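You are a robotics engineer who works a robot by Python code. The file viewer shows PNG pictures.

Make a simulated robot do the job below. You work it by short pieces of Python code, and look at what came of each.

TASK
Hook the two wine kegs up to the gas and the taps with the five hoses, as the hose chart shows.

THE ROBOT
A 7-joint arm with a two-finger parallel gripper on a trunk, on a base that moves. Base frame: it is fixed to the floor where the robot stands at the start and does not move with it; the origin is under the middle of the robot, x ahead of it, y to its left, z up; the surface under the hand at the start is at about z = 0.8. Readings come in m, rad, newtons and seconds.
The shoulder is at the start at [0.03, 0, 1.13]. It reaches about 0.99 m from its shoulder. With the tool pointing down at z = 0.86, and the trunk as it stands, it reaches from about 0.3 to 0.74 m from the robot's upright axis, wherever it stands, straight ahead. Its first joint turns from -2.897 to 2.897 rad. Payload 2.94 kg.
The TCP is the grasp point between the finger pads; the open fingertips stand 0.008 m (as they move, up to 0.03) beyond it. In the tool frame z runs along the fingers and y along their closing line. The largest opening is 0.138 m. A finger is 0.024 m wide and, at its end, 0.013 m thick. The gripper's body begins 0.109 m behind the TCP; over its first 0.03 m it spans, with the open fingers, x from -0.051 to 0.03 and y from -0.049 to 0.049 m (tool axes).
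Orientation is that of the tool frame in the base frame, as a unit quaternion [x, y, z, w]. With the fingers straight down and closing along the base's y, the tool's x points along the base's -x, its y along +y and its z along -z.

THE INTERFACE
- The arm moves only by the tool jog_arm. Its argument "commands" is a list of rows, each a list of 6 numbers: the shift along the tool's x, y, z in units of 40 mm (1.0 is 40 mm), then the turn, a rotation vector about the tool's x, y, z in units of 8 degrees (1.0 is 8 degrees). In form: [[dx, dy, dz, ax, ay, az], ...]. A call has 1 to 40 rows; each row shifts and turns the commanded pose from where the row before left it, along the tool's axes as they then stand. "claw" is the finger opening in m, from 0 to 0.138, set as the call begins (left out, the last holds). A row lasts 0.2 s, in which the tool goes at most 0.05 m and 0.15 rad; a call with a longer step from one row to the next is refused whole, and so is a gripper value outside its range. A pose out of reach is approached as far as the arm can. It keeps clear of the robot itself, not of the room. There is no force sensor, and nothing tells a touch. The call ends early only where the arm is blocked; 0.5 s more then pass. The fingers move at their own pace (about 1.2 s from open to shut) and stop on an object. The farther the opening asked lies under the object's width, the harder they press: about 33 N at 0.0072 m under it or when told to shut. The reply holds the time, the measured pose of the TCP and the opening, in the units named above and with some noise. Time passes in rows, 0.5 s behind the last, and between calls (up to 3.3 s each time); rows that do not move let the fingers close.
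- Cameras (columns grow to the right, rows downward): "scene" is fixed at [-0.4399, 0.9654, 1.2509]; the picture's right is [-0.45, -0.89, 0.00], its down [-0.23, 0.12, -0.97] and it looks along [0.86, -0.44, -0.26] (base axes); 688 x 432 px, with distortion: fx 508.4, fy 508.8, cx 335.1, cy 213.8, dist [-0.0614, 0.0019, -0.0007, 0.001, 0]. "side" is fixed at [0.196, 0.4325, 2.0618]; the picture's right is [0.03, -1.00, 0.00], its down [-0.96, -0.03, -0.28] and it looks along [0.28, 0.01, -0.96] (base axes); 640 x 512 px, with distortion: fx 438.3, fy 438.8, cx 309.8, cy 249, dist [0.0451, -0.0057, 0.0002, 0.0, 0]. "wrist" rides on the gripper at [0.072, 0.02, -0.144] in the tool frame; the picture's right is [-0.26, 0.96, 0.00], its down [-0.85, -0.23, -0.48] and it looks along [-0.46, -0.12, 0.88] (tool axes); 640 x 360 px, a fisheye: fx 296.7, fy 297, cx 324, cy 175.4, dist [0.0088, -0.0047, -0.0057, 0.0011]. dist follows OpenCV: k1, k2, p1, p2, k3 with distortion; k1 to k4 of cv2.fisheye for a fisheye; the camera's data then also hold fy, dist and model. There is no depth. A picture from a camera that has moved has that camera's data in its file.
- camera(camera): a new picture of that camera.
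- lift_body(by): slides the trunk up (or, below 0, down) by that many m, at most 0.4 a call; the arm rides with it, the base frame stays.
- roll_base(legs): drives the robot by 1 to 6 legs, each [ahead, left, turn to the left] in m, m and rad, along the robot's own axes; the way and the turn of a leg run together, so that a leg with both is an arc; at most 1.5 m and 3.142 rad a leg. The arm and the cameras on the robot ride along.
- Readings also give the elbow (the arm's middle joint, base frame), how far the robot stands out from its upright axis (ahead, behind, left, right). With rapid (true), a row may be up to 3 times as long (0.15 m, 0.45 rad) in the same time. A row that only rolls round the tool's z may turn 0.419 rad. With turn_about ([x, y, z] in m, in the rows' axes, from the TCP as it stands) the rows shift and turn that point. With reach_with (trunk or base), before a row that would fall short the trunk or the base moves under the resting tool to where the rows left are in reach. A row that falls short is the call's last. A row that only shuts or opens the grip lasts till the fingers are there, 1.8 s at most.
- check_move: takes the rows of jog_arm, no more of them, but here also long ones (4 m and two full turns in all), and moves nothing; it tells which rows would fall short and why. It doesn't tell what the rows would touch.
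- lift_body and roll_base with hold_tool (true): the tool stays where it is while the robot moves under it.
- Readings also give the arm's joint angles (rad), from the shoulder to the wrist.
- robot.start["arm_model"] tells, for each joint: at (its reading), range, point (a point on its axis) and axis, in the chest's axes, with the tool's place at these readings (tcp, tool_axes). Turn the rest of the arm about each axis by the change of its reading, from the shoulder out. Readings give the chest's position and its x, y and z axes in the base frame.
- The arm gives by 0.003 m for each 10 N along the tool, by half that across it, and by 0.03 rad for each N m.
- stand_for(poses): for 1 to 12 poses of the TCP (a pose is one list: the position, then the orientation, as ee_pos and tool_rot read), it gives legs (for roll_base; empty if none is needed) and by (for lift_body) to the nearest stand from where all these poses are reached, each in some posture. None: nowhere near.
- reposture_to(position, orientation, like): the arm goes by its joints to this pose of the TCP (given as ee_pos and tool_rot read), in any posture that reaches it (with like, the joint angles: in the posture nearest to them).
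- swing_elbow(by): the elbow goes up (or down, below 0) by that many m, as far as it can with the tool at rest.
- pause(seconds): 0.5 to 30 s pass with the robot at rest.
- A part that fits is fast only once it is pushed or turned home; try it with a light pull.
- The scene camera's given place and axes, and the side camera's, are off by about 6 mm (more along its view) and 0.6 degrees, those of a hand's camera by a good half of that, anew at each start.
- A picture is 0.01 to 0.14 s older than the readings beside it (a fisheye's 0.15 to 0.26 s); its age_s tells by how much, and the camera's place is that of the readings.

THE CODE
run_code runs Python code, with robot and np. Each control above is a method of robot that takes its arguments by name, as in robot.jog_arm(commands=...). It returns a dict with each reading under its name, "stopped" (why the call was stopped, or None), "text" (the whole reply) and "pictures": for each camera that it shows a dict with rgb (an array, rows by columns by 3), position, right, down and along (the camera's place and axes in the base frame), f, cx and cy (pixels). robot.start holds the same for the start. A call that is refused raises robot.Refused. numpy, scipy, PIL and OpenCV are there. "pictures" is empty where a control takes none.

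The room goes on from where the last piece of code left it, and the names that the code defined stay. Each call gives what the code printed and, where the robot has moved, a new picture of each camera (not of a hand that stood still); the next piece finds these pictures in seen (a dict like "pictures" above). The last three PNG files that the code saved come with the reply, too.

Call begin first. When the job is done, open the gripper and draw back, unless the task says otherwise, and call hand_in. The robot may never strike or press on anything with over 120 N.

Request:
begin()

```text
The code runs in /workdir/runs/start0.
clock: 0.0
ee_pos: [0.2948, 0.3209, 1.173]
tool_rot: [0.0, 1.0, 0.001, 0.001]
gripper_width: 0.138
joint angles: [-0.593, 0.099, 0.312, 1.688, -0.031, 1.36, 0.911]
elbow: [0.082, 0.047, 1.4893]
trunk travel left (down, up): [-0.35, 0.104]
robot x, y, heading: [0.0037, -0.0026, 0.002]
stands out: [0.347, 0.283, 0.415, 0.283]
chest position: [-0.0012, -0.0001, 1.1303]
chest axes: [[1.0, 0.0, 0.0], [0.0, 1.0, 0.0], [0.0, 0.0, 1.0]]
at 0 s; pictures: scene, wrist, side
```

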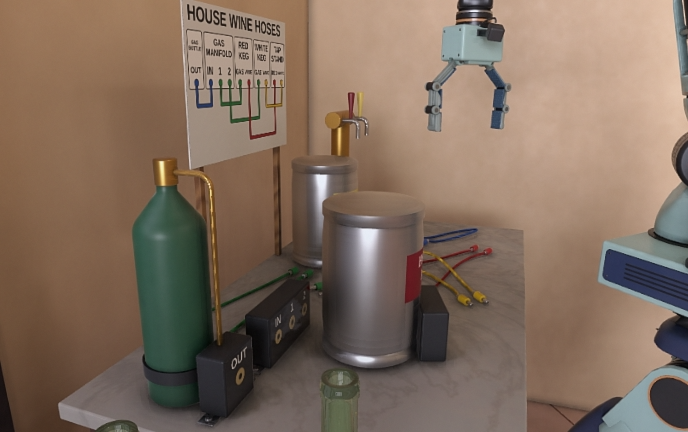

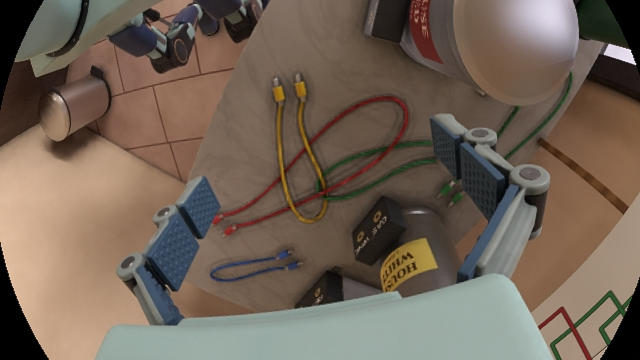

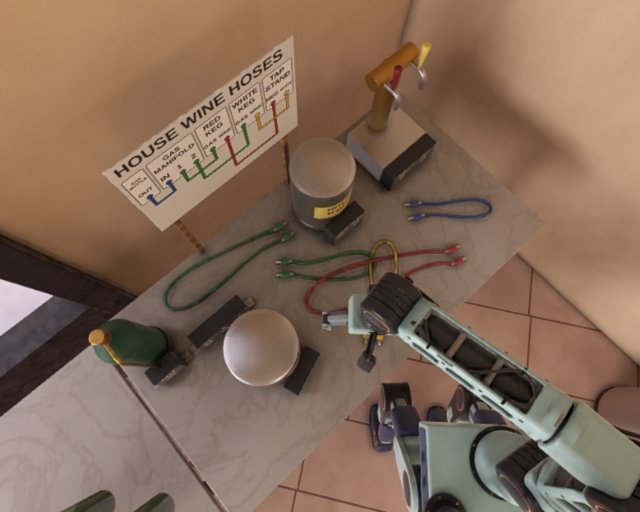

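```python
import cv2, json
from PIL import Image
S=robot.start
print(S.keys())
print(S['text'])
print(S['arm_model'])
for k,p in S['pictures'].items():
    print(k,{a:(b if a!='rgb' else b.shape) for a,b in p.items()})
def up(p,name,box=None,s=2):
    im=p['rgb'] if isinstance(p,dict) else p
    if box: im=im[box[1]:box[3],box[0]:box[2]]
    im=cv2.resize(im,None,fx=s,fy=s,interpolation=cv2.INTER_CUBIC)
    Image.fromarray(im).save(name)
up(S['pictures']['scene'],'a.png',(170,0,300,180),6)
up(S['pictures']['side'],'b.png',(80,20,560,420),3)
up(S['pictures']['scene'],'c.png',(120,140,520,432),3)
```

```text
dict_keys(['stopped', 'text', 'clock', 'ee_pos', 'tool_rot', 'gripper_width', 'joint angles', 'elbow', 'trunk travel left (down, up)', 'robot x, y, heading', 'stands out', 'chest position', 'chest axes', 'pictures', 'arm_model'])
clock: 0.0
ee_pos: [0.2948, 0.3209, 1.173]
tool_rot: [0.0, 1.0, 0.001, 0.001]
gripper_width: 0.138
joint angles: [-0.593, 0.099, 0.312, 1.688, -0.031, 1.36, 0.911]
elbow: [0.082, 0.047, 1.4893]
trunk travel left (down, up): [-0.35, 0.104]
robot x, y, heading: [0.0037, -0.0026, 0.002]
stands out: [0.347, 0.283, 0.415, 0.283]
chest position: [-0.0012, -0.0001, 1.1303]
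chest axes: [[1.0, 0.0, 0.0], [0.0, 1.0, 0.0], [0.0, 0.0, 1.0]]
{'at': [-0.59306, 0.09931, 0.31241, 1.68773, -0.03142, 1.35961, 0.91071], 'range': [[-2.86234, 2.86234], [-1.46608, 2.05949], [-2.56563, 2.56563], [0.03491, 2.56563], [-2.86234, 2.86234], [-2.00713, 2.00713], [-3.00197, 3.00197]], 'point': [[0.03, 0.0, -0.14], [0.03, 0.0, 0.0], [0.0389, 0.006, 0.1075], [0.0806, 0.0468, 0.355], [0.153, 0.1383, 0.3649], [0.2957, 0.3221, 0.315], [0.2957, 0.3221, 0.245]], 'axis': [[0.0, 0.0, -1.0], [-0.5589, 0.8292, 0.0], [0.0823, 0.0554, 0.9951], [-0.7854, 0.6182, 0.0305], [0.5997, 0.7722, -0.2098], [-0.7898, 0.6133, -0.0001], [0.0001, -0.0002, -1.0]], 'slides': [False, False, False, False, False, False, False], 'tcp': [0.2958, 0.322, 0.043], 'tool_axes': [[-1.0, 0.0001, -0.0001], [0.0001, 1.0, -0.0002], [0.0001, -0.0002, -1.0]]}
scene {'position': array([-0.4399,  0.9654,  1.2509]), 'right': array([-0.4537, -0.8912,  0.    ]), 'down': array([-0.2298,  0.117 , -0.9662]), 'along': array([ 0.861 , -0.4383, -0.2579]), 'f': 508.4, 'cx': 335.1, 'cy': 213.8, 'fy': 508.8, 'dist': array([-0.0614,  0.0019, -0.0007,  0.001 ,  0.    ]), 'model': 'radial', 'age_s': 0.055, 'rgb': (432, 688, 3)}
wrist {'position': array([0.2228, 0.343 , 1.3163]), 'right': array([0.2617, 0.9651, 0.0011]), 'down': array([ 0.8493, -0.2309,  0.4747]), 'along': array([ 0.4584, -0.1234, -0.8802]), 'f': 296.7, 'cx': 324.0, 'cy': 175.4, 'fy': 297.0, 'dist': array([ 0.0088, -0.0047, -0.0057,  0.0011]), 'model': 'fisheye', 'age_s': 0.196, 'rgb': (360, 640, 3)}
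side {'position': array([0.196 , 0.4325, 2.0618]), 'right': array([ 0.0339, -0.9994,  0.    ]), 'down': array([-0.958 , -0.0325, -0.2848]), 'along': array([ 0.2847,  0.0097, -0.9586]), 'f': 438.3, 'cx': 309.8, 'cy': 249.0, 'fy': 438.8, 'dist': array([ 0.0451, -0.0057,  0.0002,  0.    ,  0.    ]), 'model': 'radial', 'age_s': 0.043, 'rgb': (512, 640, 3)}
at 0 s; pictures: a.png, b.png, c.png
```

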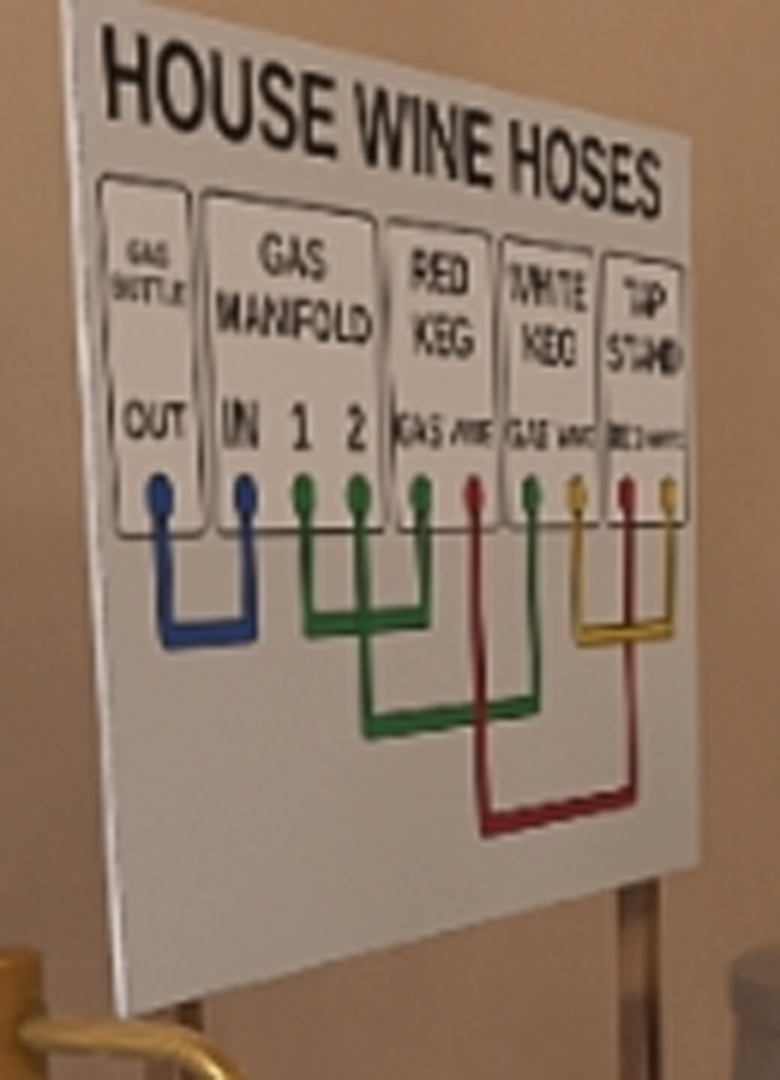

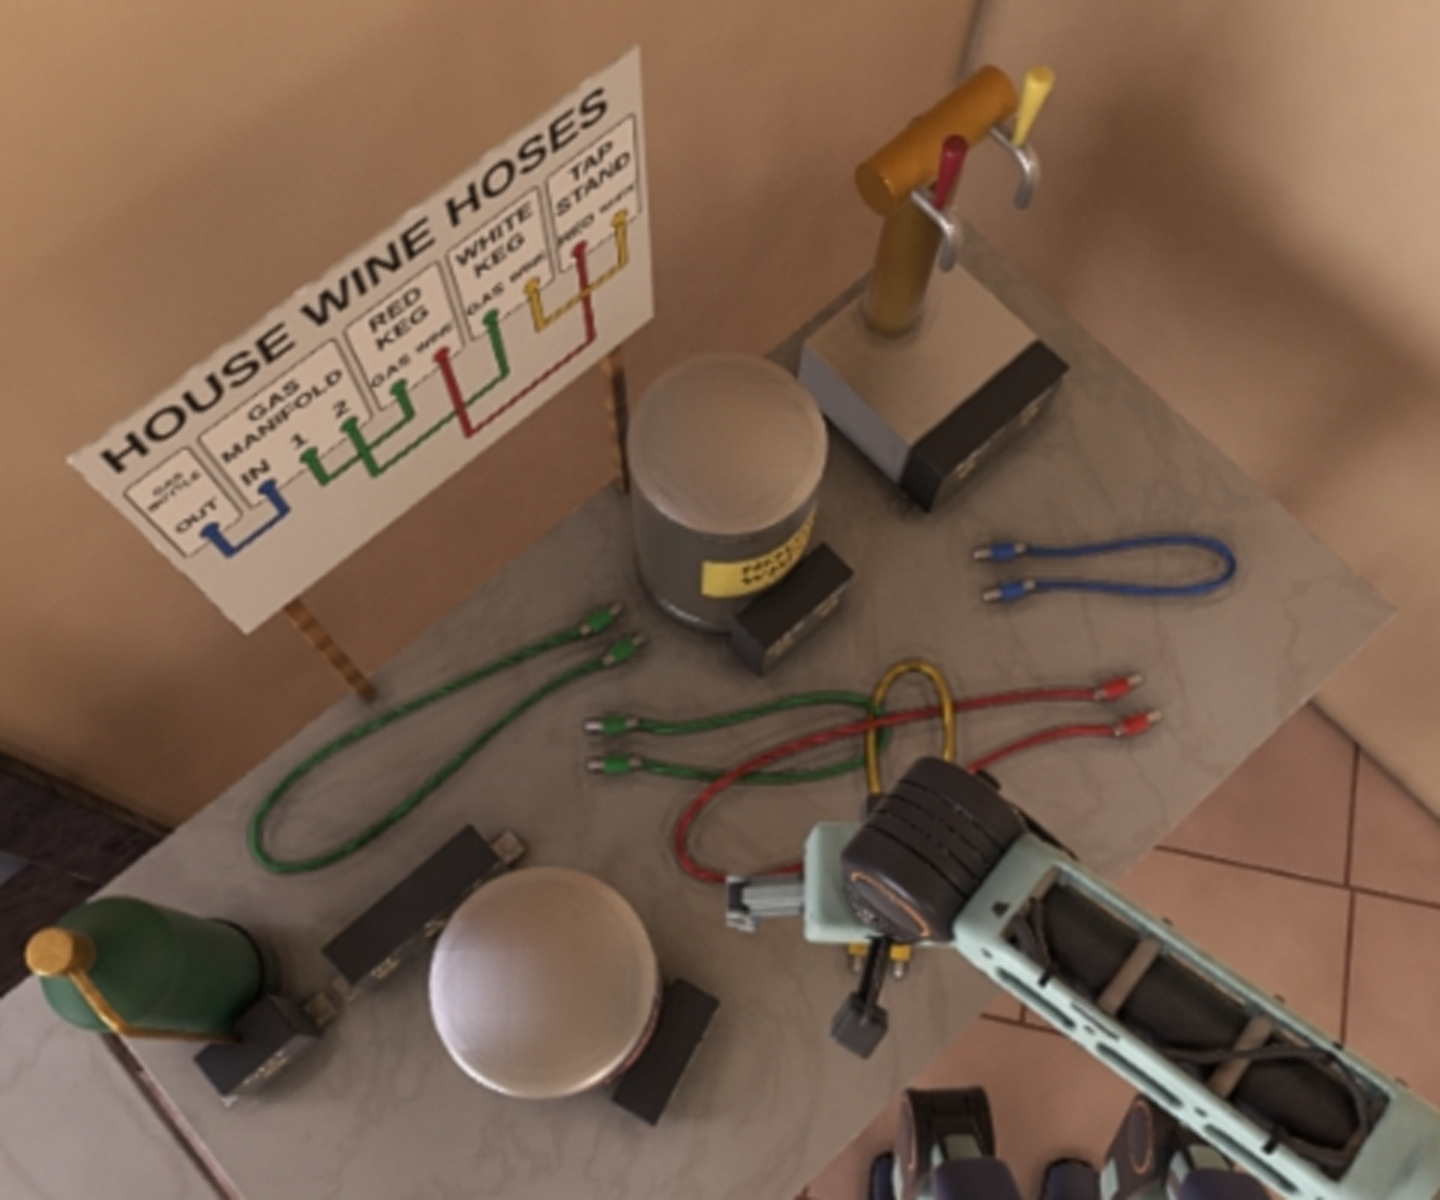

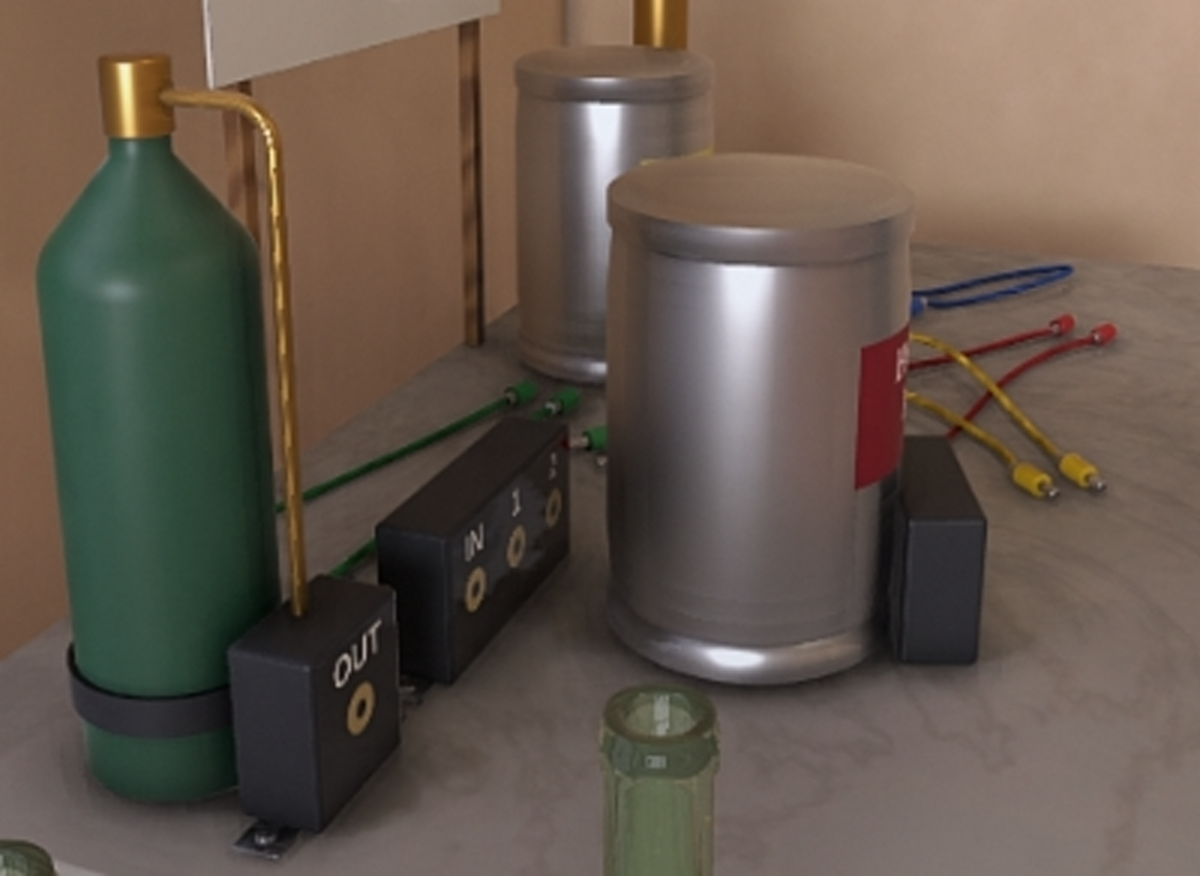

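```python
from scipy.spatial.transform import Rotation as Rot
from scipy.optimize import least_squares
np.set_printoptions(precision=4,suppress=True,linewidth=150)
def camR(p): 
    M=np.array([p['right'],p['down'],p['along']]).T
    u,_,vt=np.linalg.svd(M); return u@vt
def KK(p): return np.array([[p['f'],0,p['cx']],[0,p['fy'],p['cy']],[0,0,1.]])
def proj(p,X):
    X=np.asarray(X,float); sh=X.shape
    Xc=(X.reshape(-1,3)-p['position'])@camR(p)
    d=p['dist']
    if p['model']=='fisheye':
        r=np.hypot(Xc[:,0],Xc[:,1])+1e-12; th=np.arctan2(r,Xc[:,2])
        td=th*(1+d[0]*th**2+d[1]*th**4+d[2]*th**6+d[3]*th**8)
        x=Xc[:,0]/r*td; y=Xc[:,1]/r*td
        bad=th>1.45
        x[bad]=99;y[bad]=99
    else:
        a=Xc[:,0]/Xc[:,2]; b=Xc[:,1]/Xc[:,2]; r2=a*a+b*b
        k=1+d[0]*r2+d[1]*r2**2+d[4]*r2**3
        x=a*k+2*d[2]*a*b+d[3]*(r2+2*a*a); y=b*k+d[2]*(r2+2*b*b)+2*d[3]*a*b
    return np.stack([p['f']*x+p['cx'],p['fy']*y+p['cy']],-1).reshape(sh[:-1]+(2,))
def ray(p,uv):
    uv=np.asarray(uv,float).reshape(1,1,2)
    if p['model']=='fisheye':
        x=(uv[0,0,0]-p['cx'])/p['f']; y=(uv[0,0,1]-p['cy'])/p['fy']; td=np.hypot(x,y)+1e-12; th=td; d=p['dist']
        for i in range(30): th=td/(1+d[0]*th**2+d[1]*th**4+d[2]*th**6+d[3]*th**8)
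        v=np.array([x/td*np.sin(th),y/td*np.sin(th),np.cos(th)])
    else:
        n=cv2.undistortPoints(uv,KK(p),p['dist'])[0,0]; v=np.array([n[0],n[1],1.]); v/=np.linalg.norm(v)
    return camR(p)@v
def onz(p,uv,z):
    r=ray(p,uv); return p['position']+r*(z-p['position'][2])/r[2]
def tri(obs):
    A=np.zeros((3,3));b=np.zeros(3)
    for p,uv in obs:
        r=ray(p,uv); M=np.eye(3)-np.outer(r,r); A+=M; b+=M@p['position']
    X=np.linalg.solve(A,b)
    return X,[np.round(proj(p,X)-uv,1) for p,uv in obs]
def ortho(p,z,xr,yr,res=0.001,name=None,grid=0.05):
    # image up = +x, left=+y
    xs=np.arange(xr[1],xr[0],-res); ys=np.arange(yr[1],yr[0],-res)
    Y,X=np.meshgrid(ys,xs); P=np.stack([X,Y,np.full_like(X,z)],-1)
    uv=proj(p,P).astype(np.float32)
    im=cv2.remap(p['rgb'],uv[...,0],uv[...,1],cv2.INTER_CUBIC)
    if grid:
        ov=im.copy()
        for x in np.arange(np.ceil(xr[0]/grid)*grid,xr[1],grid):
            r=int(round((xr[1]-x)/res)); cv2.line(ov,(0,r),(im.shape[1],r),(255,255,255),1); cv2.putText(im,'%.2f'%x,(0,r-2),0,0.45,(0,255,255),1);cv2.putText(ov,'%.2f'%x,(0,r-2),0,0.45,(0,255,255),1)
        for y in np.arange(np.ceil(yr[0]/grid)*grid,yr[1],grid):
            c=int(round((yr[1]-y)/res)); cv2.line(ov,(c,0),(c,im.shape[0]),(255,255,255),1); cv2.putText(im,'%.2f'%y,(c+2,12),0,0.45,(0,255,255),1);cv2.putText(ov,'%.2f'%y,(c+2,12),0,0.45,(0,255,255),1)
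        im=cv2.addWeighted(im,0.75,ov,0.25,0)
    if name: Image.fromarray(im).save(name)
    return im
P0=S['pictures']
def sb(x,y): return (80+(x+.5)/3-.5,20+(y+.5)/3-.5)
def sc(x,y): return (120+(x+.5)/3-.5,140+(y+.5)/3-.5)
print('yellow1',tri([(P0['scene'],sc(1030,478)),(P0['wrist'],(300,90))]))
print('yellow2',tri([(P0['scene'],sc(1077,470)),(P0['wrist'],(278,93))]))
print('red1',tri([(P0['scene'],sc(1063,323)),(P0['side'],sb(1117,688)),(P0['wrist'],(230,230))]))
print('red2',tri([(P0['scene'],sc(1103,333)),(P0['side'],sb(1136,723))]))
print('red keg top',tri([(P0['scene'],sc(760,190)),(P0['side'],sb(544,980))]))
print('white keg top',tri([(P0['scene'],sc(613,62)),(P0['side'],sb(728,443))]))
print('bottle top',tri([(P0['scene'],sc(135,60)),(P0['side'],sb(53,950))]))
print('manif top front left',tri([(P0['scene'],sc(447,540)),(P0['side'],sb(350,986))]))
print('manif top back left',tri([(P0['scene'],sc(378,525)),(P0['side'],sb(323,948))]))
print('manif top back right',tri([(P0['scene'],sc(500,420)),(P0['side'],sb(471,825))]))
print('manif top front right',tri([(P0['scene'],sc(568,424)),(P0['side'],sb(503,862))]))
print('redbox top front left',tri([(P0['scene'],sc(985,520)),(P0['side'],sb(655,1123))]))
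print('redbox top front right',tri([(P0['scene'],sc(947,437)),(P0['side'],sb(718,1003))]))
ortho(P0['side'],0.8,(-0.05,1.05),(-0.3,1.05),0.001,'a.png',0.1);
```

```text
yellow1 (array([0.3169, 0.2753, 0.8006]), [array([0.5, 0.1]), array([0.5, 0.2])])
yellow2 (array([0.3113, 0.2365, 0.8009]), [array([0.6, 0. ]), array([0.7, 0.3])])
red1 (array([0.581 , 0.0169, 0.7947]), [array([-1.9,  0.6]), array([0.7, 1.9]), array([-0.6,  1.8])])
red2 (array([ 0.548 , -0.0019,  0.7939]), [array([-1.9, -0.1]), array([1.3, 1.1])])
red keg top (array([0.2622, 0.5416, 1.0516]), [array([-2.2, -0.3]), array([1.3, 1. ])])
white keg top (array([0.7114, 0.4149, 1.051 ]), [array([-1.5, -0.3]), array([1.3, 0.8])])
bottle top (array([0.2677, 0.8653, 1.1467]), [array([-1.4, -0.6]), array([1. , 0.2])])
manif top front left (array([0.2641, 0.7292, 0.8815]), [array([-2. , -0.5]), array([1.1, 0.6])])
manif top back left (array([0.296 , 0.7567, 0.8821]), [array([-1.7, -0.4]), array([1. , 0.5])])
manif top back right (array([0.4104, 0.6384, 0.8788]), [array([-0.5, -0.1]), array([0.3, 0.2])])
manif top front right (array([0.377 , 0.6061, 0.8824]), [array([-0.7, -0.1]), array([0.4, 0.2])])
redbox top front left (array([0.1578, 0.4579, 0.8787]), [array([-2.9, -0.3]), array([1.3, 1.3])])
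redbox top front right (array([0.2581, 0.4068, 0.8802]), [array([-2.7, -0.3]), array([1.4, 1.3])])
at 0 s; pictures: a.png
```

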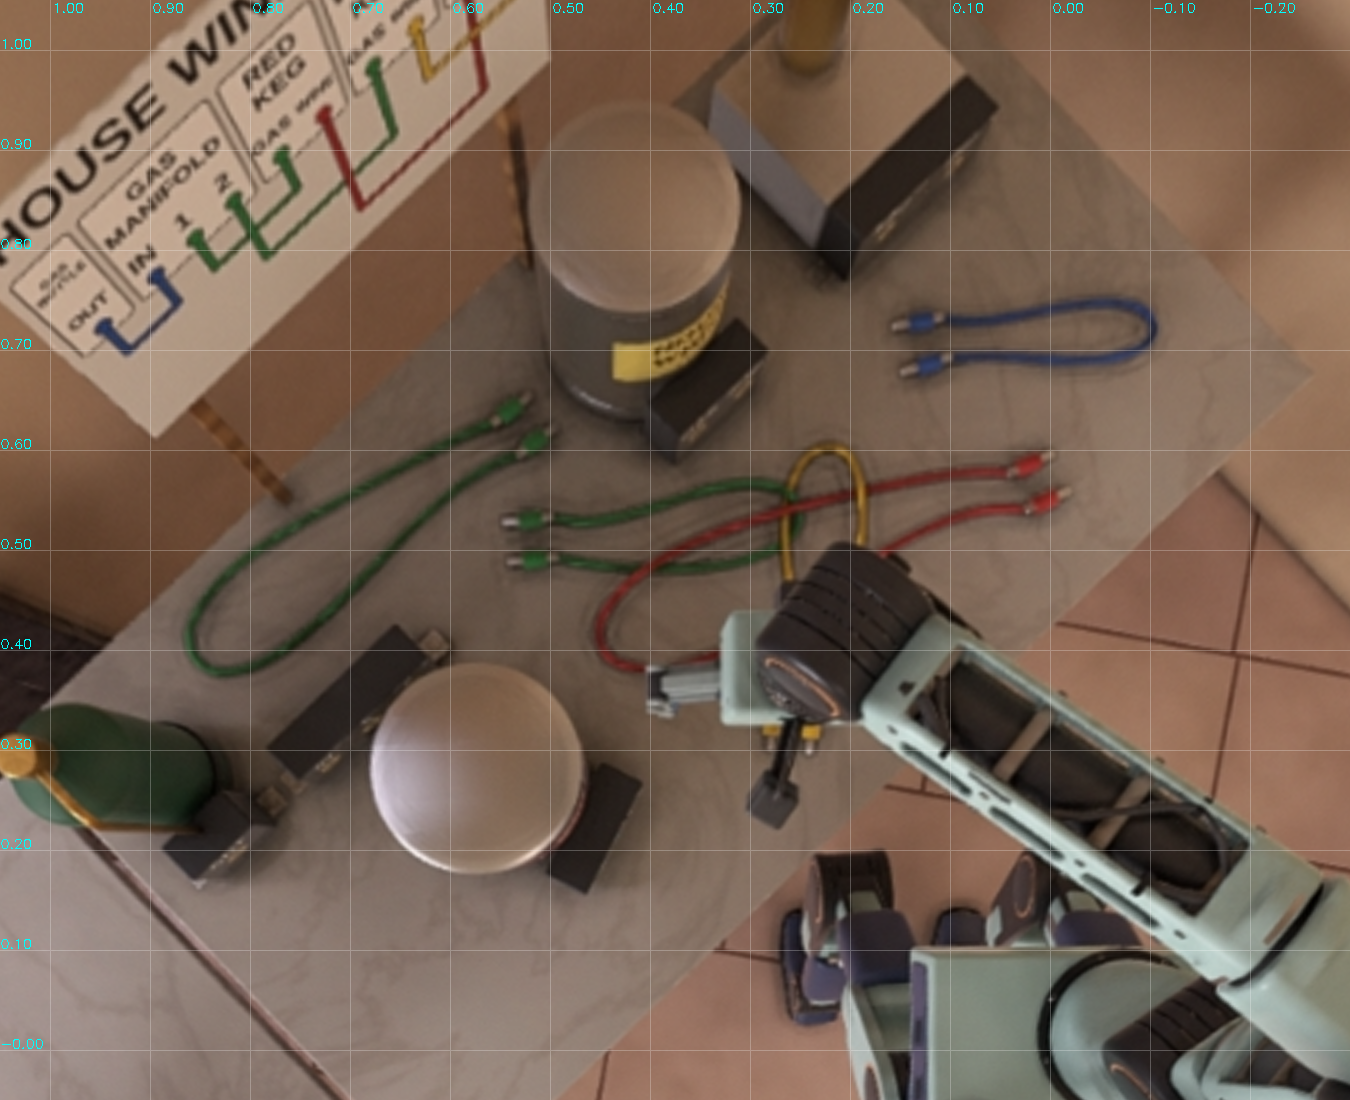

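```python
import pickle,os
Z=np.array([0,0,1.])
def dirv(yaw): a=np.radians(yaw); return np.array([np.cos(a),np.sin(a),0])
def Rof(yaw,pitch=0,roll=0):
    d=dirv(yaw); p=np.radians(pitch)
    z=-Z*np.cos(p)+d*np.sin(p); x=-d*np.cos(p)-Z*np.sin(p); y=np.cross(z,x)
    R=np.array([x,y,z]).T
    return Rot.from_rotvec(d*np.radians(roll)).as_matrix()@R
class St: pass
st=St(); st.last=S; st.p=np.array(S['ee_pos']); st.R=Rot.from_quat(S['tool_rot']).as_matrix()
def meas(r=None):
    r=r or st.last
    return np.array(r['ee_pos']),Rot.from_quat(r['tool_rot']).as_matrix()
def sync():
    st.p,st.R=meas()
def rows_for(way,p0,R0,v=0.03,w=0.12):
    rows=[]; p=p0.copy(); R=R0.copy()
    for (p1,R1) in way:
        p1=np.asarray(p1,float); R1=R if R1 is None else R1
        rv=Rot.from_matrix(R.T@R1).as_rotvec()
        n=max(1,int(np.ceil(max(np.linalg.norm(p1-p)/v,np.linalg.norm(rv)/w)-1e-6)))
        dp=(p1-p)/n; dR=Rot.from_rotvec(rv/n).as_matrix()
        for i in range(n):
            rows.append(list(R.T@dp/0.04)+list(np.degrees(rv/n)/8))
            p=p+dp; R=R@dR
    return [[float(a) for a in r] for r in rows],p,R
def report(r):
    p,R=meas(r)
    print('t=%.1f'%r['clock'],'pos',p,'err mm',np.round((p-st.p)*1000,1),'rot err deg',np.round(np.degrees(Rot.from_matrix(R@st.R.T).as_rotvec()),2),'w',r['gripper_width'],'q',np.round(r['joint angles'],2),'STOP: '+str(r['stopped']) if r['stopped'] else '')
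def go(way,v=0.03,w=0.12,claw=None,check=True,quiet=False,**kw):
    if isinstance(way,tuple): way=[way]
    rows,p,R=rows_for(way,st.p,st.R,v,w)
    for i in range(0,len(rows),40):
        ch=rows[i:i+40]
        a=dict(commands=ch,**kw)
        if claw is not None: a['claw']=claw
        r=robot.jog_arm(**a); st.last=r
        if r['stopped']:
            st.p,st.R=p,R; report(r); print(r['text']); sync(); raise RuntimeError('stopped')
    st.p,st.R=p,R
    if not quiet: report(r)
    return r
def chk(way,v=0.05,w=0.15):
    if isinstance(way,tuple): way=[way]
    rows,p,R=rows_for(way,st.p,st.R,v,w)
    r=robot.check_move(commands=rows); print(r['text']); return r
pics={}
def snap(name=None,cam='wrist'):
    r=robot.camera(camera=cam); p=r['pictures'][cam]
    if 'ee_pos' in r: p['ee']=meas(r); p['q']=r['joint angles']
    else: p['ee']=meas()
    p['cmd']=(st.p.copy(),st.R.copy())
    if name: pics[name]=p
    return p
r=robot.camera(camera='wrist'); print(r.keys(), r['text'])
chk((np.array([0.33,0.30,1.17]),Rof(44,0)))
r=go((np.array([0.33,0.30,1.17]),Rof(44,0)))
print(r['text']); print(r['pictures'].keys())
p=snap('s1'); up(p,'a.png',None,2)
```

```text
dict_keys(['stopped', 'text', 'taken', 'pictures']) taken
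every row is in reach
t=1.9 pos [0.3306 0.3007 1.1708] err mm [0.6 0.7 0.8] rot err deg [ 0.   -0.    0.05] w 0.138 q [-0.49  0.12  0.32  1.67 -0.04  1.36  0.05] 
clock: 1.9
ee_pos: [0.3306, 0.3007, 1.1708]
tool_rot: [-0.375, 0.927, 0.0, 0.0]
gripper_width: 0.138
joint angles: [-0.494, 0.122, 0.321, 1.669, -0.037, 1.358, 0.051]
elbow: [0.0948, 0.0467, 1.4819]
joints allow a turn about the tool's z of: [2.967, -3.142]
trunk travel left (down, up): [-0.35, 0.104]
robot x, y, heading: [0.0037, -0.0026, 0.002]
stands out: [0.4, 0.283, 0.372, 0.283]
chest position: [-0.0012, -0.0001, 1.1303]
chest axes: [[1.0, 0.0, 0.0], [0.0, 1.0, 0.0], [0.0, 0.0, 1.0]]
dict_keys([])
at 2 s; pictures: scene, wrist, side, a.png
```

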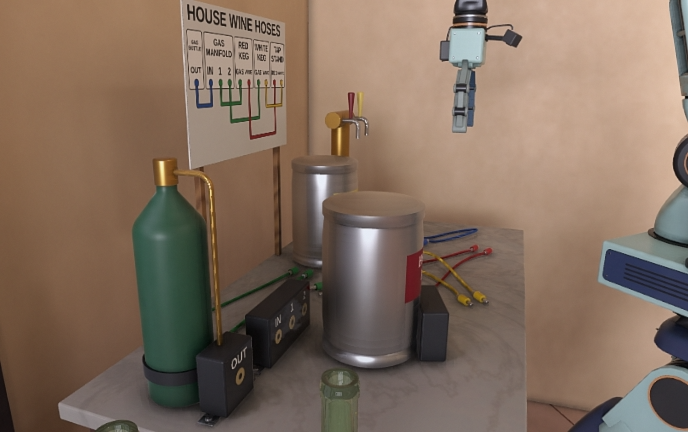

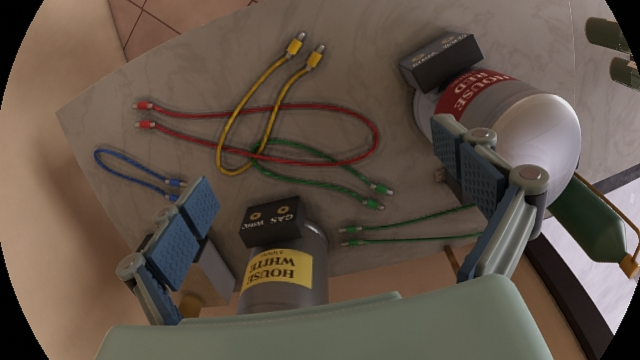

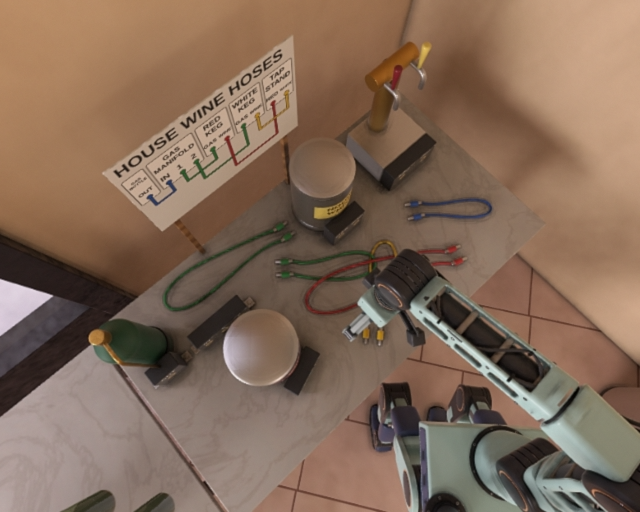

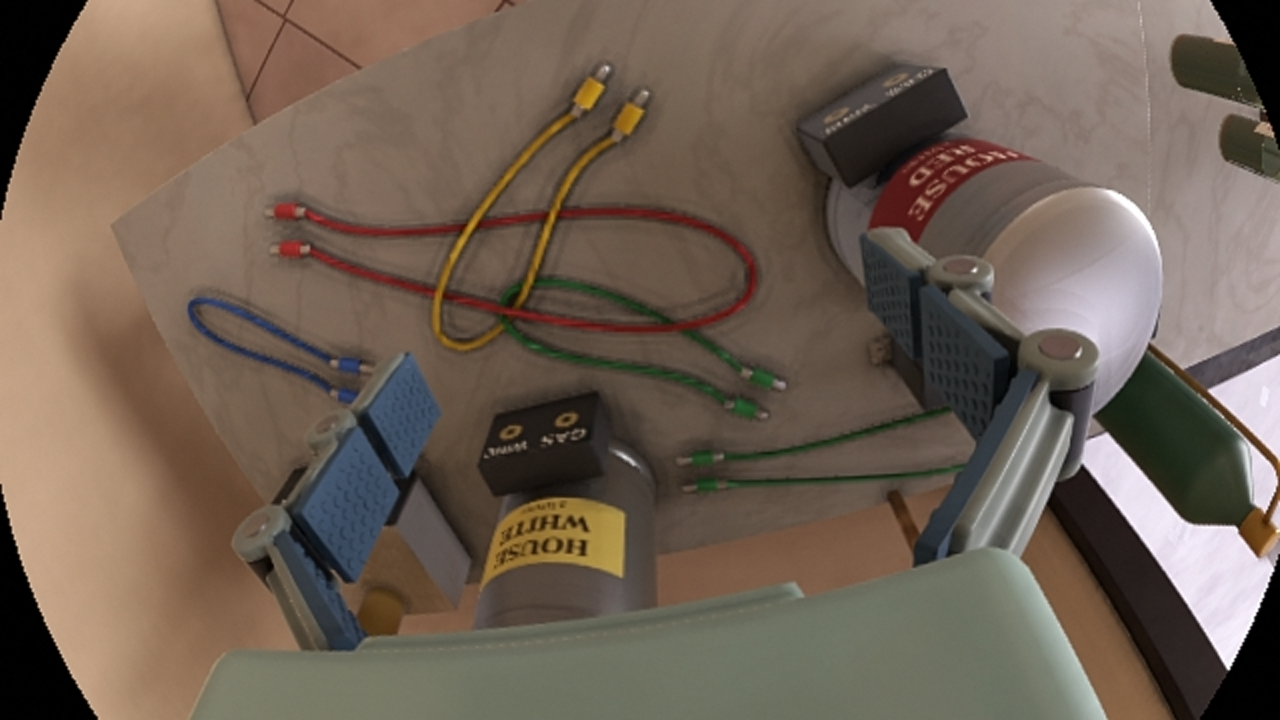

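```python
YAW=43.0
N=dirv(YAW); U=dirv(YAW-90)
def C(n,u,z): return N*n+U*u+Z*z
def nu(X): X=np.asarray(X); return np.array([X@N,X@U,X[2]])
def upr(p,name,box=None,s=2):
    im=p['rgb']
    if box: im=im[box[1]:box[3],box[0]:box[2]]
    im=cv2.resize(im,None,fx=s,fy=s,interpolation=cv2.INTER_CUBIC)[::-1,::-1]
    Image.fromarray(im).save(name)
print(nu(st.p))
way=[(C(0.52,0.10,1.05),Rof(YAW,20)),(C(0.55,0.15,0.93),Rof(YAW,30))]
chk(way)
go(way); p=snap('s2'); up(p,'a.png')
way=[(C(0.55,0.40,0.93),Rof(YAW-10,35))]
chk(way)
go(way); p=snap('s3'); up(p,'b.png')
```

```text
[0.4459 0.0057 1.17  ]
every row is in reach
t=4.6 pos [0.5044 0.2638 0.9295] err mm [-0.1 -1.6 -0.5] rot err deg [-0.05  0.09  0.1 ] w 0.138 q [-0.13  0.48  0.36  2.09  0.09  0.09 -0.44] 
every row is in reach
t=7.1 pos [0.6726 0.083  0.93  ] err mm [-2.4  0.4  0. ] rot err deg [-0.23  0.1   0.07] w 0.138 q [ 0.39  0.74  0.52  1.72  0.02  0.24 -0.66]
at 7 s; pictures: scene, wrist, side, a.png, b.png
```

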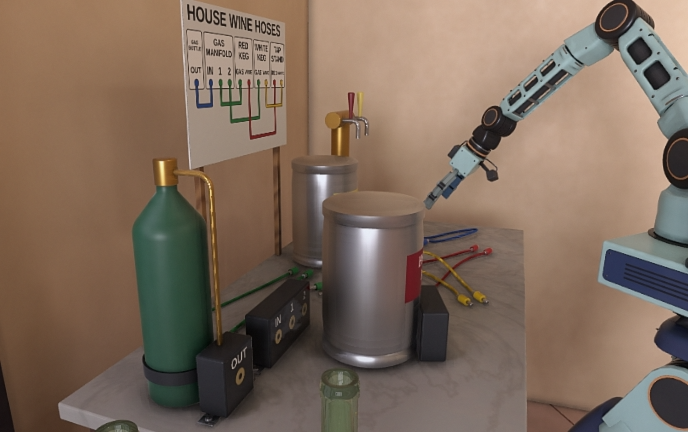

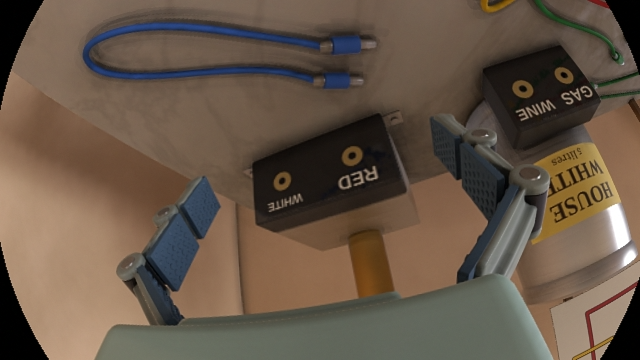

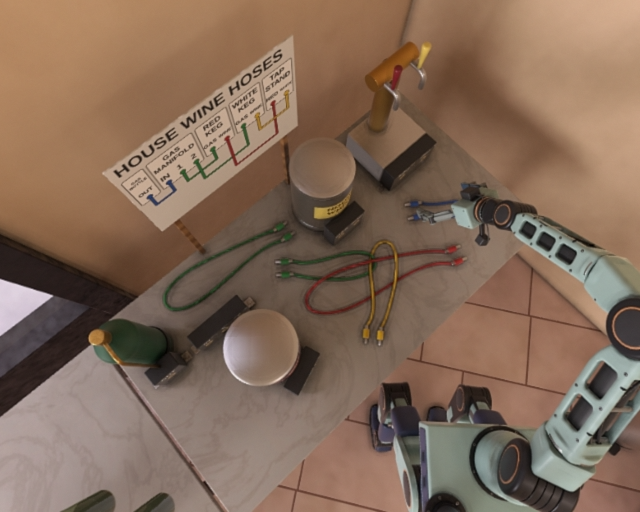

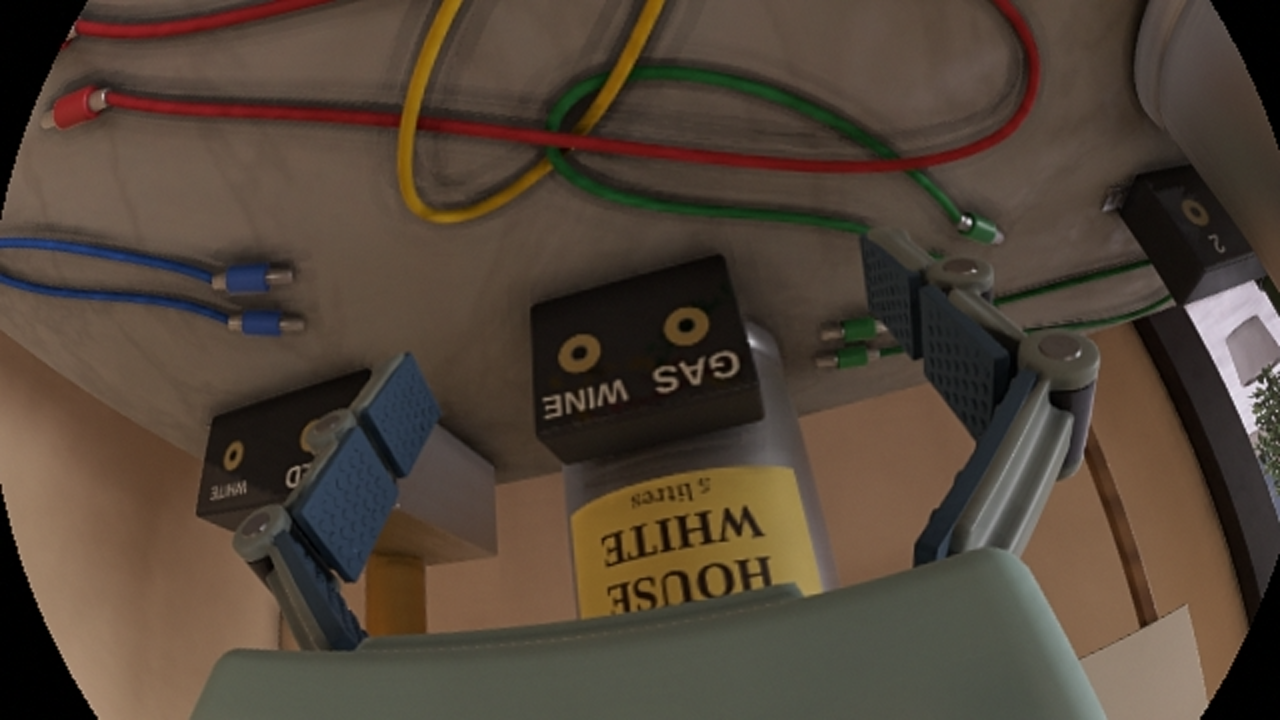

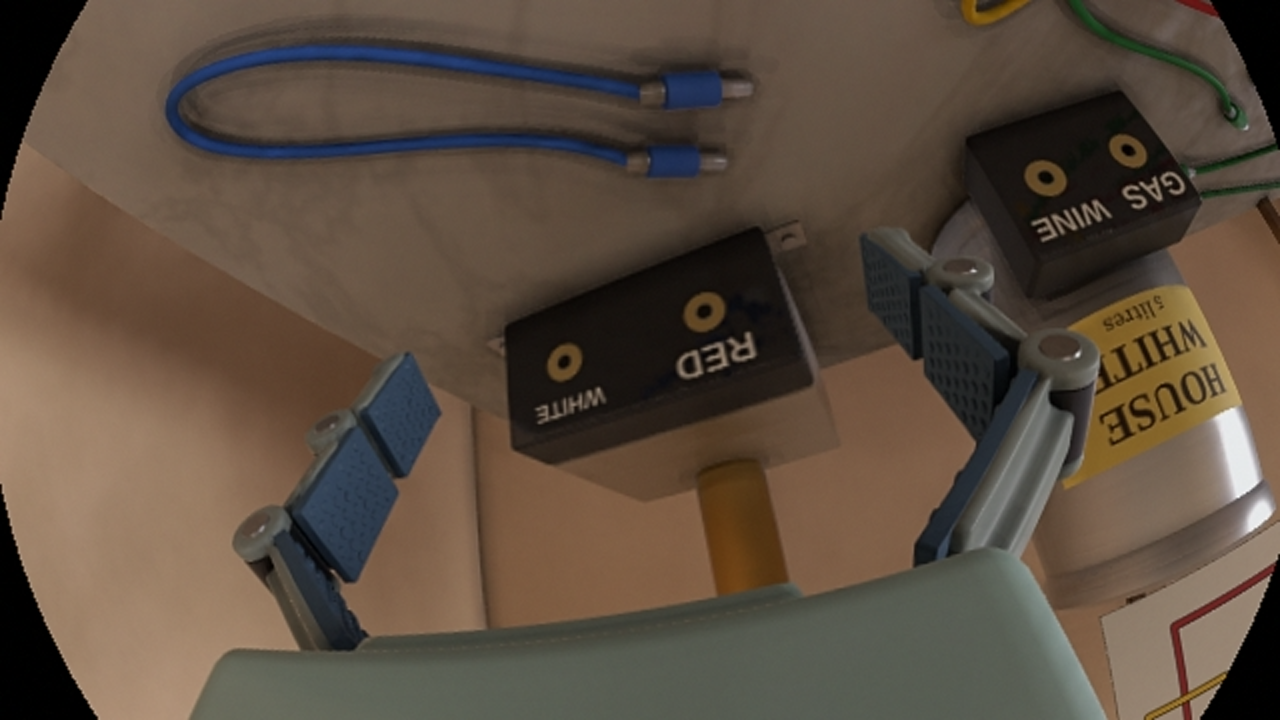

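```python
AM=S['arm_model']
def fk(q,full=False):
    T=np.eye(4); pts=[]
    for i in range(7):
        a=np.array(AM['axis'][i]); a=a/np.linalg.norm(a); c=np.array(AM['point'][i])
        pts.append(T[:3,:3]@c+T[:3,3])
        R=Rot.from_rotvec(a*(q[i]-AM['at'][i])).as_matrix()
        Ti=np.eye(4); Ti[:3,:3]=R; Ti[:3,3]=c-R@c
        T=T@Ti
    p=T[:3,:3]@np.array(AM['tcp'])+T[:3,3]; R=T[:3,:3]@np.array(AM['tool_axes']).T
    return (p,R,np.array(pts)) if full else (p,R)
L=[]
for i in range(8):
    r=robot.pause(seconds=0.5); L.append(r)
    pc=robot.camera(camera='wrist')['pictures']['wrist']
    p,R=meas(r)
    print(np.array(r['ee_pos']),np.array(r['tool_rot']),r['joint angles'],fk(r['joint angles'])[0]+r['chest position'],pc['position'],pc['along'])
print(r['tool_rot'], r['text'])
print(st.p)
```

```text
[0.6725 0.0832 0.9302] [-0.272  0.915  0.084  0.288] [0.387, 0.744, 0.524, 1.726, 0.016, 0.237, -0.665] [0.6726 0.0825 0.9308] [0.5445 0.0245 1.0069] [ 0.8066  0.3714 -0.4599]
[0.6725 0.0832 0.9302] [-0.272  0.915  0.084  0.288] [0.387, 0.744, 0.524, 1.726, 0.016, 0.237, -0.665] [0.6726 0.0825 0.9308] [0.5445 0.0245 1.0069] [ 0.8066  0.3714 -0.4599]
[0.6725 0.0833 0.9302] [-0.272  0.915  0.084  0.288] [0.387, 0.744, 0.524, 1.726, 0.016, 0.237, -0.665] [0.6726 0.0825 0.9308] [0.5445 0.0245 1.0069] [ 0.8066  0.3715 -0.4599]
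[0.6725 0.0833 0.9302] [-0.272  0.915  0.084  0.288] [0.387, 0.744, 0.524, 1.726, 0.016, 0.237, -0.665] [0.6726 0.0825 0.9308] [0.5445 0.0245 1.0069] [ 0.8066  0.3715 -0.4599]
[0.6725 0.0833 0.9302] [-0.272  0.915  0.084  0.288] [0.387, 0.744, 0.524, 1.726, 0.016, 0.237, -0.665] [0.6726 0.0825 0.9308] [0.5445 0.0245 1.0069] [ 0.8066  0.3715 -0.4599]
[0.6725 0.0833 0.9302] [-0.272  0.915  0.084  0.288] [0.387, 0.744, 0.524, 1.726, 0.016, 0.237, -0.665] [0.6726 0.0825 0.9308] [0.5445 0.0245 1.0069] [ 0.8066  0.3715 -0.4599]
[0.6725 0.0832 0.9302] [-0.272  0.915  0.084  0.288] [0.387, 0.744, 0.524, 1.726, 0.016, 0.237, -0.665] [0.6726 0.0825 0.9308] [0.5445 0.0245 1.0069] [ 0.8066  0.3715 -0.4599]
[0.6725 0.0832 0.9302] [-0.272  0.915  0.084  0.288] [0.387, 0.744, 0.524, 1.726, 0.016, 0.237, -0.665] [0.6726 0.0825 0.9308] [0.5445 0.0245 1.0069] [ 0.8066  0.3715 -0.4599]
[-0.272, 0.915, 0.084, 0.288] clock: 11.1
ee_pos: [0.6725, 0.0832, 0.9302]
tool_rot: [-0.272, 0.915, 0.084, 0.288]
gripper_width: 0.138
joint angles: [0.387, 0.744, 0.524, 1.726, 0.016, 0.237, -0.665]
elbow: [0.2842, -0.0847, 1.3736]
trunk travel left (down, up): [-0.35, 0.104]
robot x, y, heading: [0.0037, -0.0026, 0.002]
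stands out: [0.73, 0.283, 0.283, 0.283]
chest position: [-0.0012, -0.0001, 1.1303]
chest axes: [[1.0, 0.0, 0.0], [0.0, 1.0, 0.0], [0.0, 0.0, 1.0]]
[0.675  0.0826 0.93  ]
at 11 s; pictures: scene, wrist, side
```

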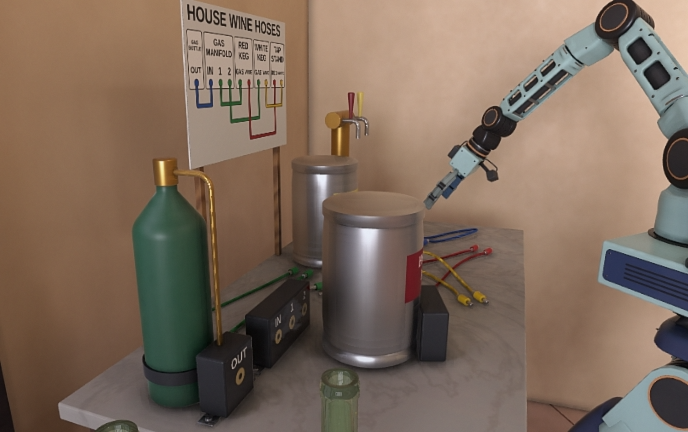

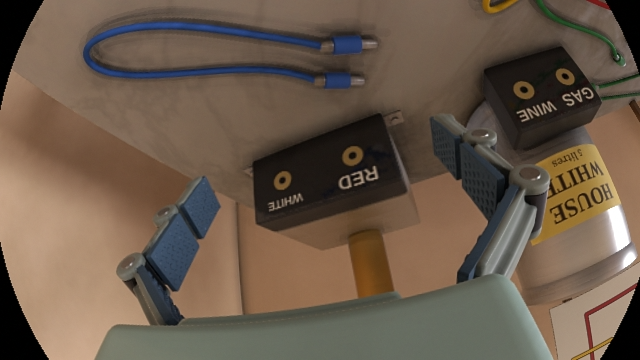

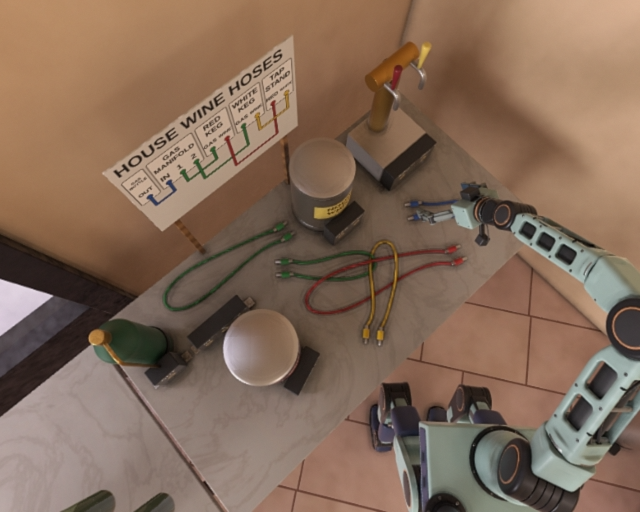

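```python
def settle(t=0.6):
    st.last=robot.pause(seconds=t)
def look(name=None,t=0.6):
    settle(t); return snap(name)
sync()
look('c0')
views=[(C(0.60,0.44,0.88),Rof(YAW-15,40,0)),
       (C(0.58,0.36,0.90),Rof(YAW-30,30,0)),
       (C(0.55,0.30,0.92),Rof(YAW,45,0)),
       (C(0.60,0.28,0.90),Rof(YAW+20,30,0)),
       (C(0.62,0.20,0.875),Rof(YAW,30,0)),
       (C(0.58,0.18,0.90),Rof(YAW,30,25)),
       (C(0.58,0.20,0.90),Rof(YAW,30,-25)),
       (C(0.58,0.12,0.90),Rof(YAW-30,25,0)),
       (C(0.58,0.20,0.90),Rof(YAW-5,5,0)),
       (C(0.48,0.20,0.98),Rof(YAW-5,25,0))]
chk(views,v=0.3,w=1)
for i,v in enumerate(views):
    go(v); look('c%d'%(i+1))
ims=[pics['c%d'%i]['rgb'] for i in range(11)]+[np.zeros_like(pics['c0']['rgb'])]
Image.fromarray(np.vstack([np.hstack(ims[i:i+2]) for i in range(0,6,2)])).save('a.png')
Image.fromarray(np.vstack([np.hstack(ims[i:i+2]) for i in range(6,12,2)])).save('b.png')
```

```text
every row is in reach
t=12.8 pos [0.7392 0.0858 0.8801] err mm [ 0.3 -1.6  0.1] rot err deg [ 0.09  0.13 -0.23] w 0.138 q [ 0.32  0.95  0.48  1.55  0.02  0.11 -0.64] 
t=14.4 pos [0.6735 0.1334 0.9013] err mm [3.8 1.1 1.3] rot err deg [ 0.26 -0.31 -0.1 ] w 0.138 q [-0.22  0.72 -0.04  1.7   0.2   0.19 -0.21] 
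t=16.5 pos [0.6098 0.1561 0.9203] err mm [3.  0.4 0.3] rot err deg [-0.18  0.   -0.3 ] w 0.138 q [ 0.59  0.82  0.82  2.   -0.17 -0.06 -0.7 ] 
t=18.4 pos [0.6326 0.2035 0.9011] err mm [ 2.8 -0.9  1.1] rot err deg [-0.14  0.11  0.18] w 0.138 q [ 0.34  0.93  0.74  1.58 -0.28  0.5  -0.8 ] 
t=20.0 pos [0.5923 0.2758 0.8734] err mm [ 2.5 -0.8 -1.6] rot err deg [-0.04  0.   -0.29] w 0.138 q [-0.12  0.77  0.34  1.79 -0.17  0.14 -0.27] 
t=21.8 pos [0.5496 0.2643 0.9006] err mm [2.7 0.4 0.6] rot err deg [-0.26  0.01 -0.11] w 0.138 q [ 0.42  0.94  0.85  1.79 -0.05  0.4  -0.48] 
t=24.5 pos [0.5645 0.2495 0.8998] err mm [ 3.9  0.2 -0.2] rot err deg [ 0.35 -0.15 -0.08] w 0.138 q [-1.01  0.69 -0.55  2.03 -0.06 -0.1  -0.13] 
t=26.8 pos [0.5086 0.3121 0.8994] err mm [ 2.6  4.3 -0.6] rot err deg [ 0.18  0.03 -0.02] w 0.138 q [-1.01  0.64 -0.44  1.92  0.28  0.24  0.22] 
t=28.8 pos [0.5643 0.2508 0.8993] err mm [ 3.7  1.5 -0.7] rot err deg [-0.07  0.13 -0.04] w 0.138 q [-0.56  0.78 -0.19  1.49  0.21  0.81 -0.38] 
t=30.8 pos [0.4894 0.1829 0.9776] err mm [ 2.   1.8 -2.4] rot err deg [ 0.03 -0.27 -0.01] w 0.138 q [-0.27  0.27  0.03  2.16  0.45  0.33 -0.77]
at 31 s; pictures: scene, wrist, side, a.png, b.png
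```

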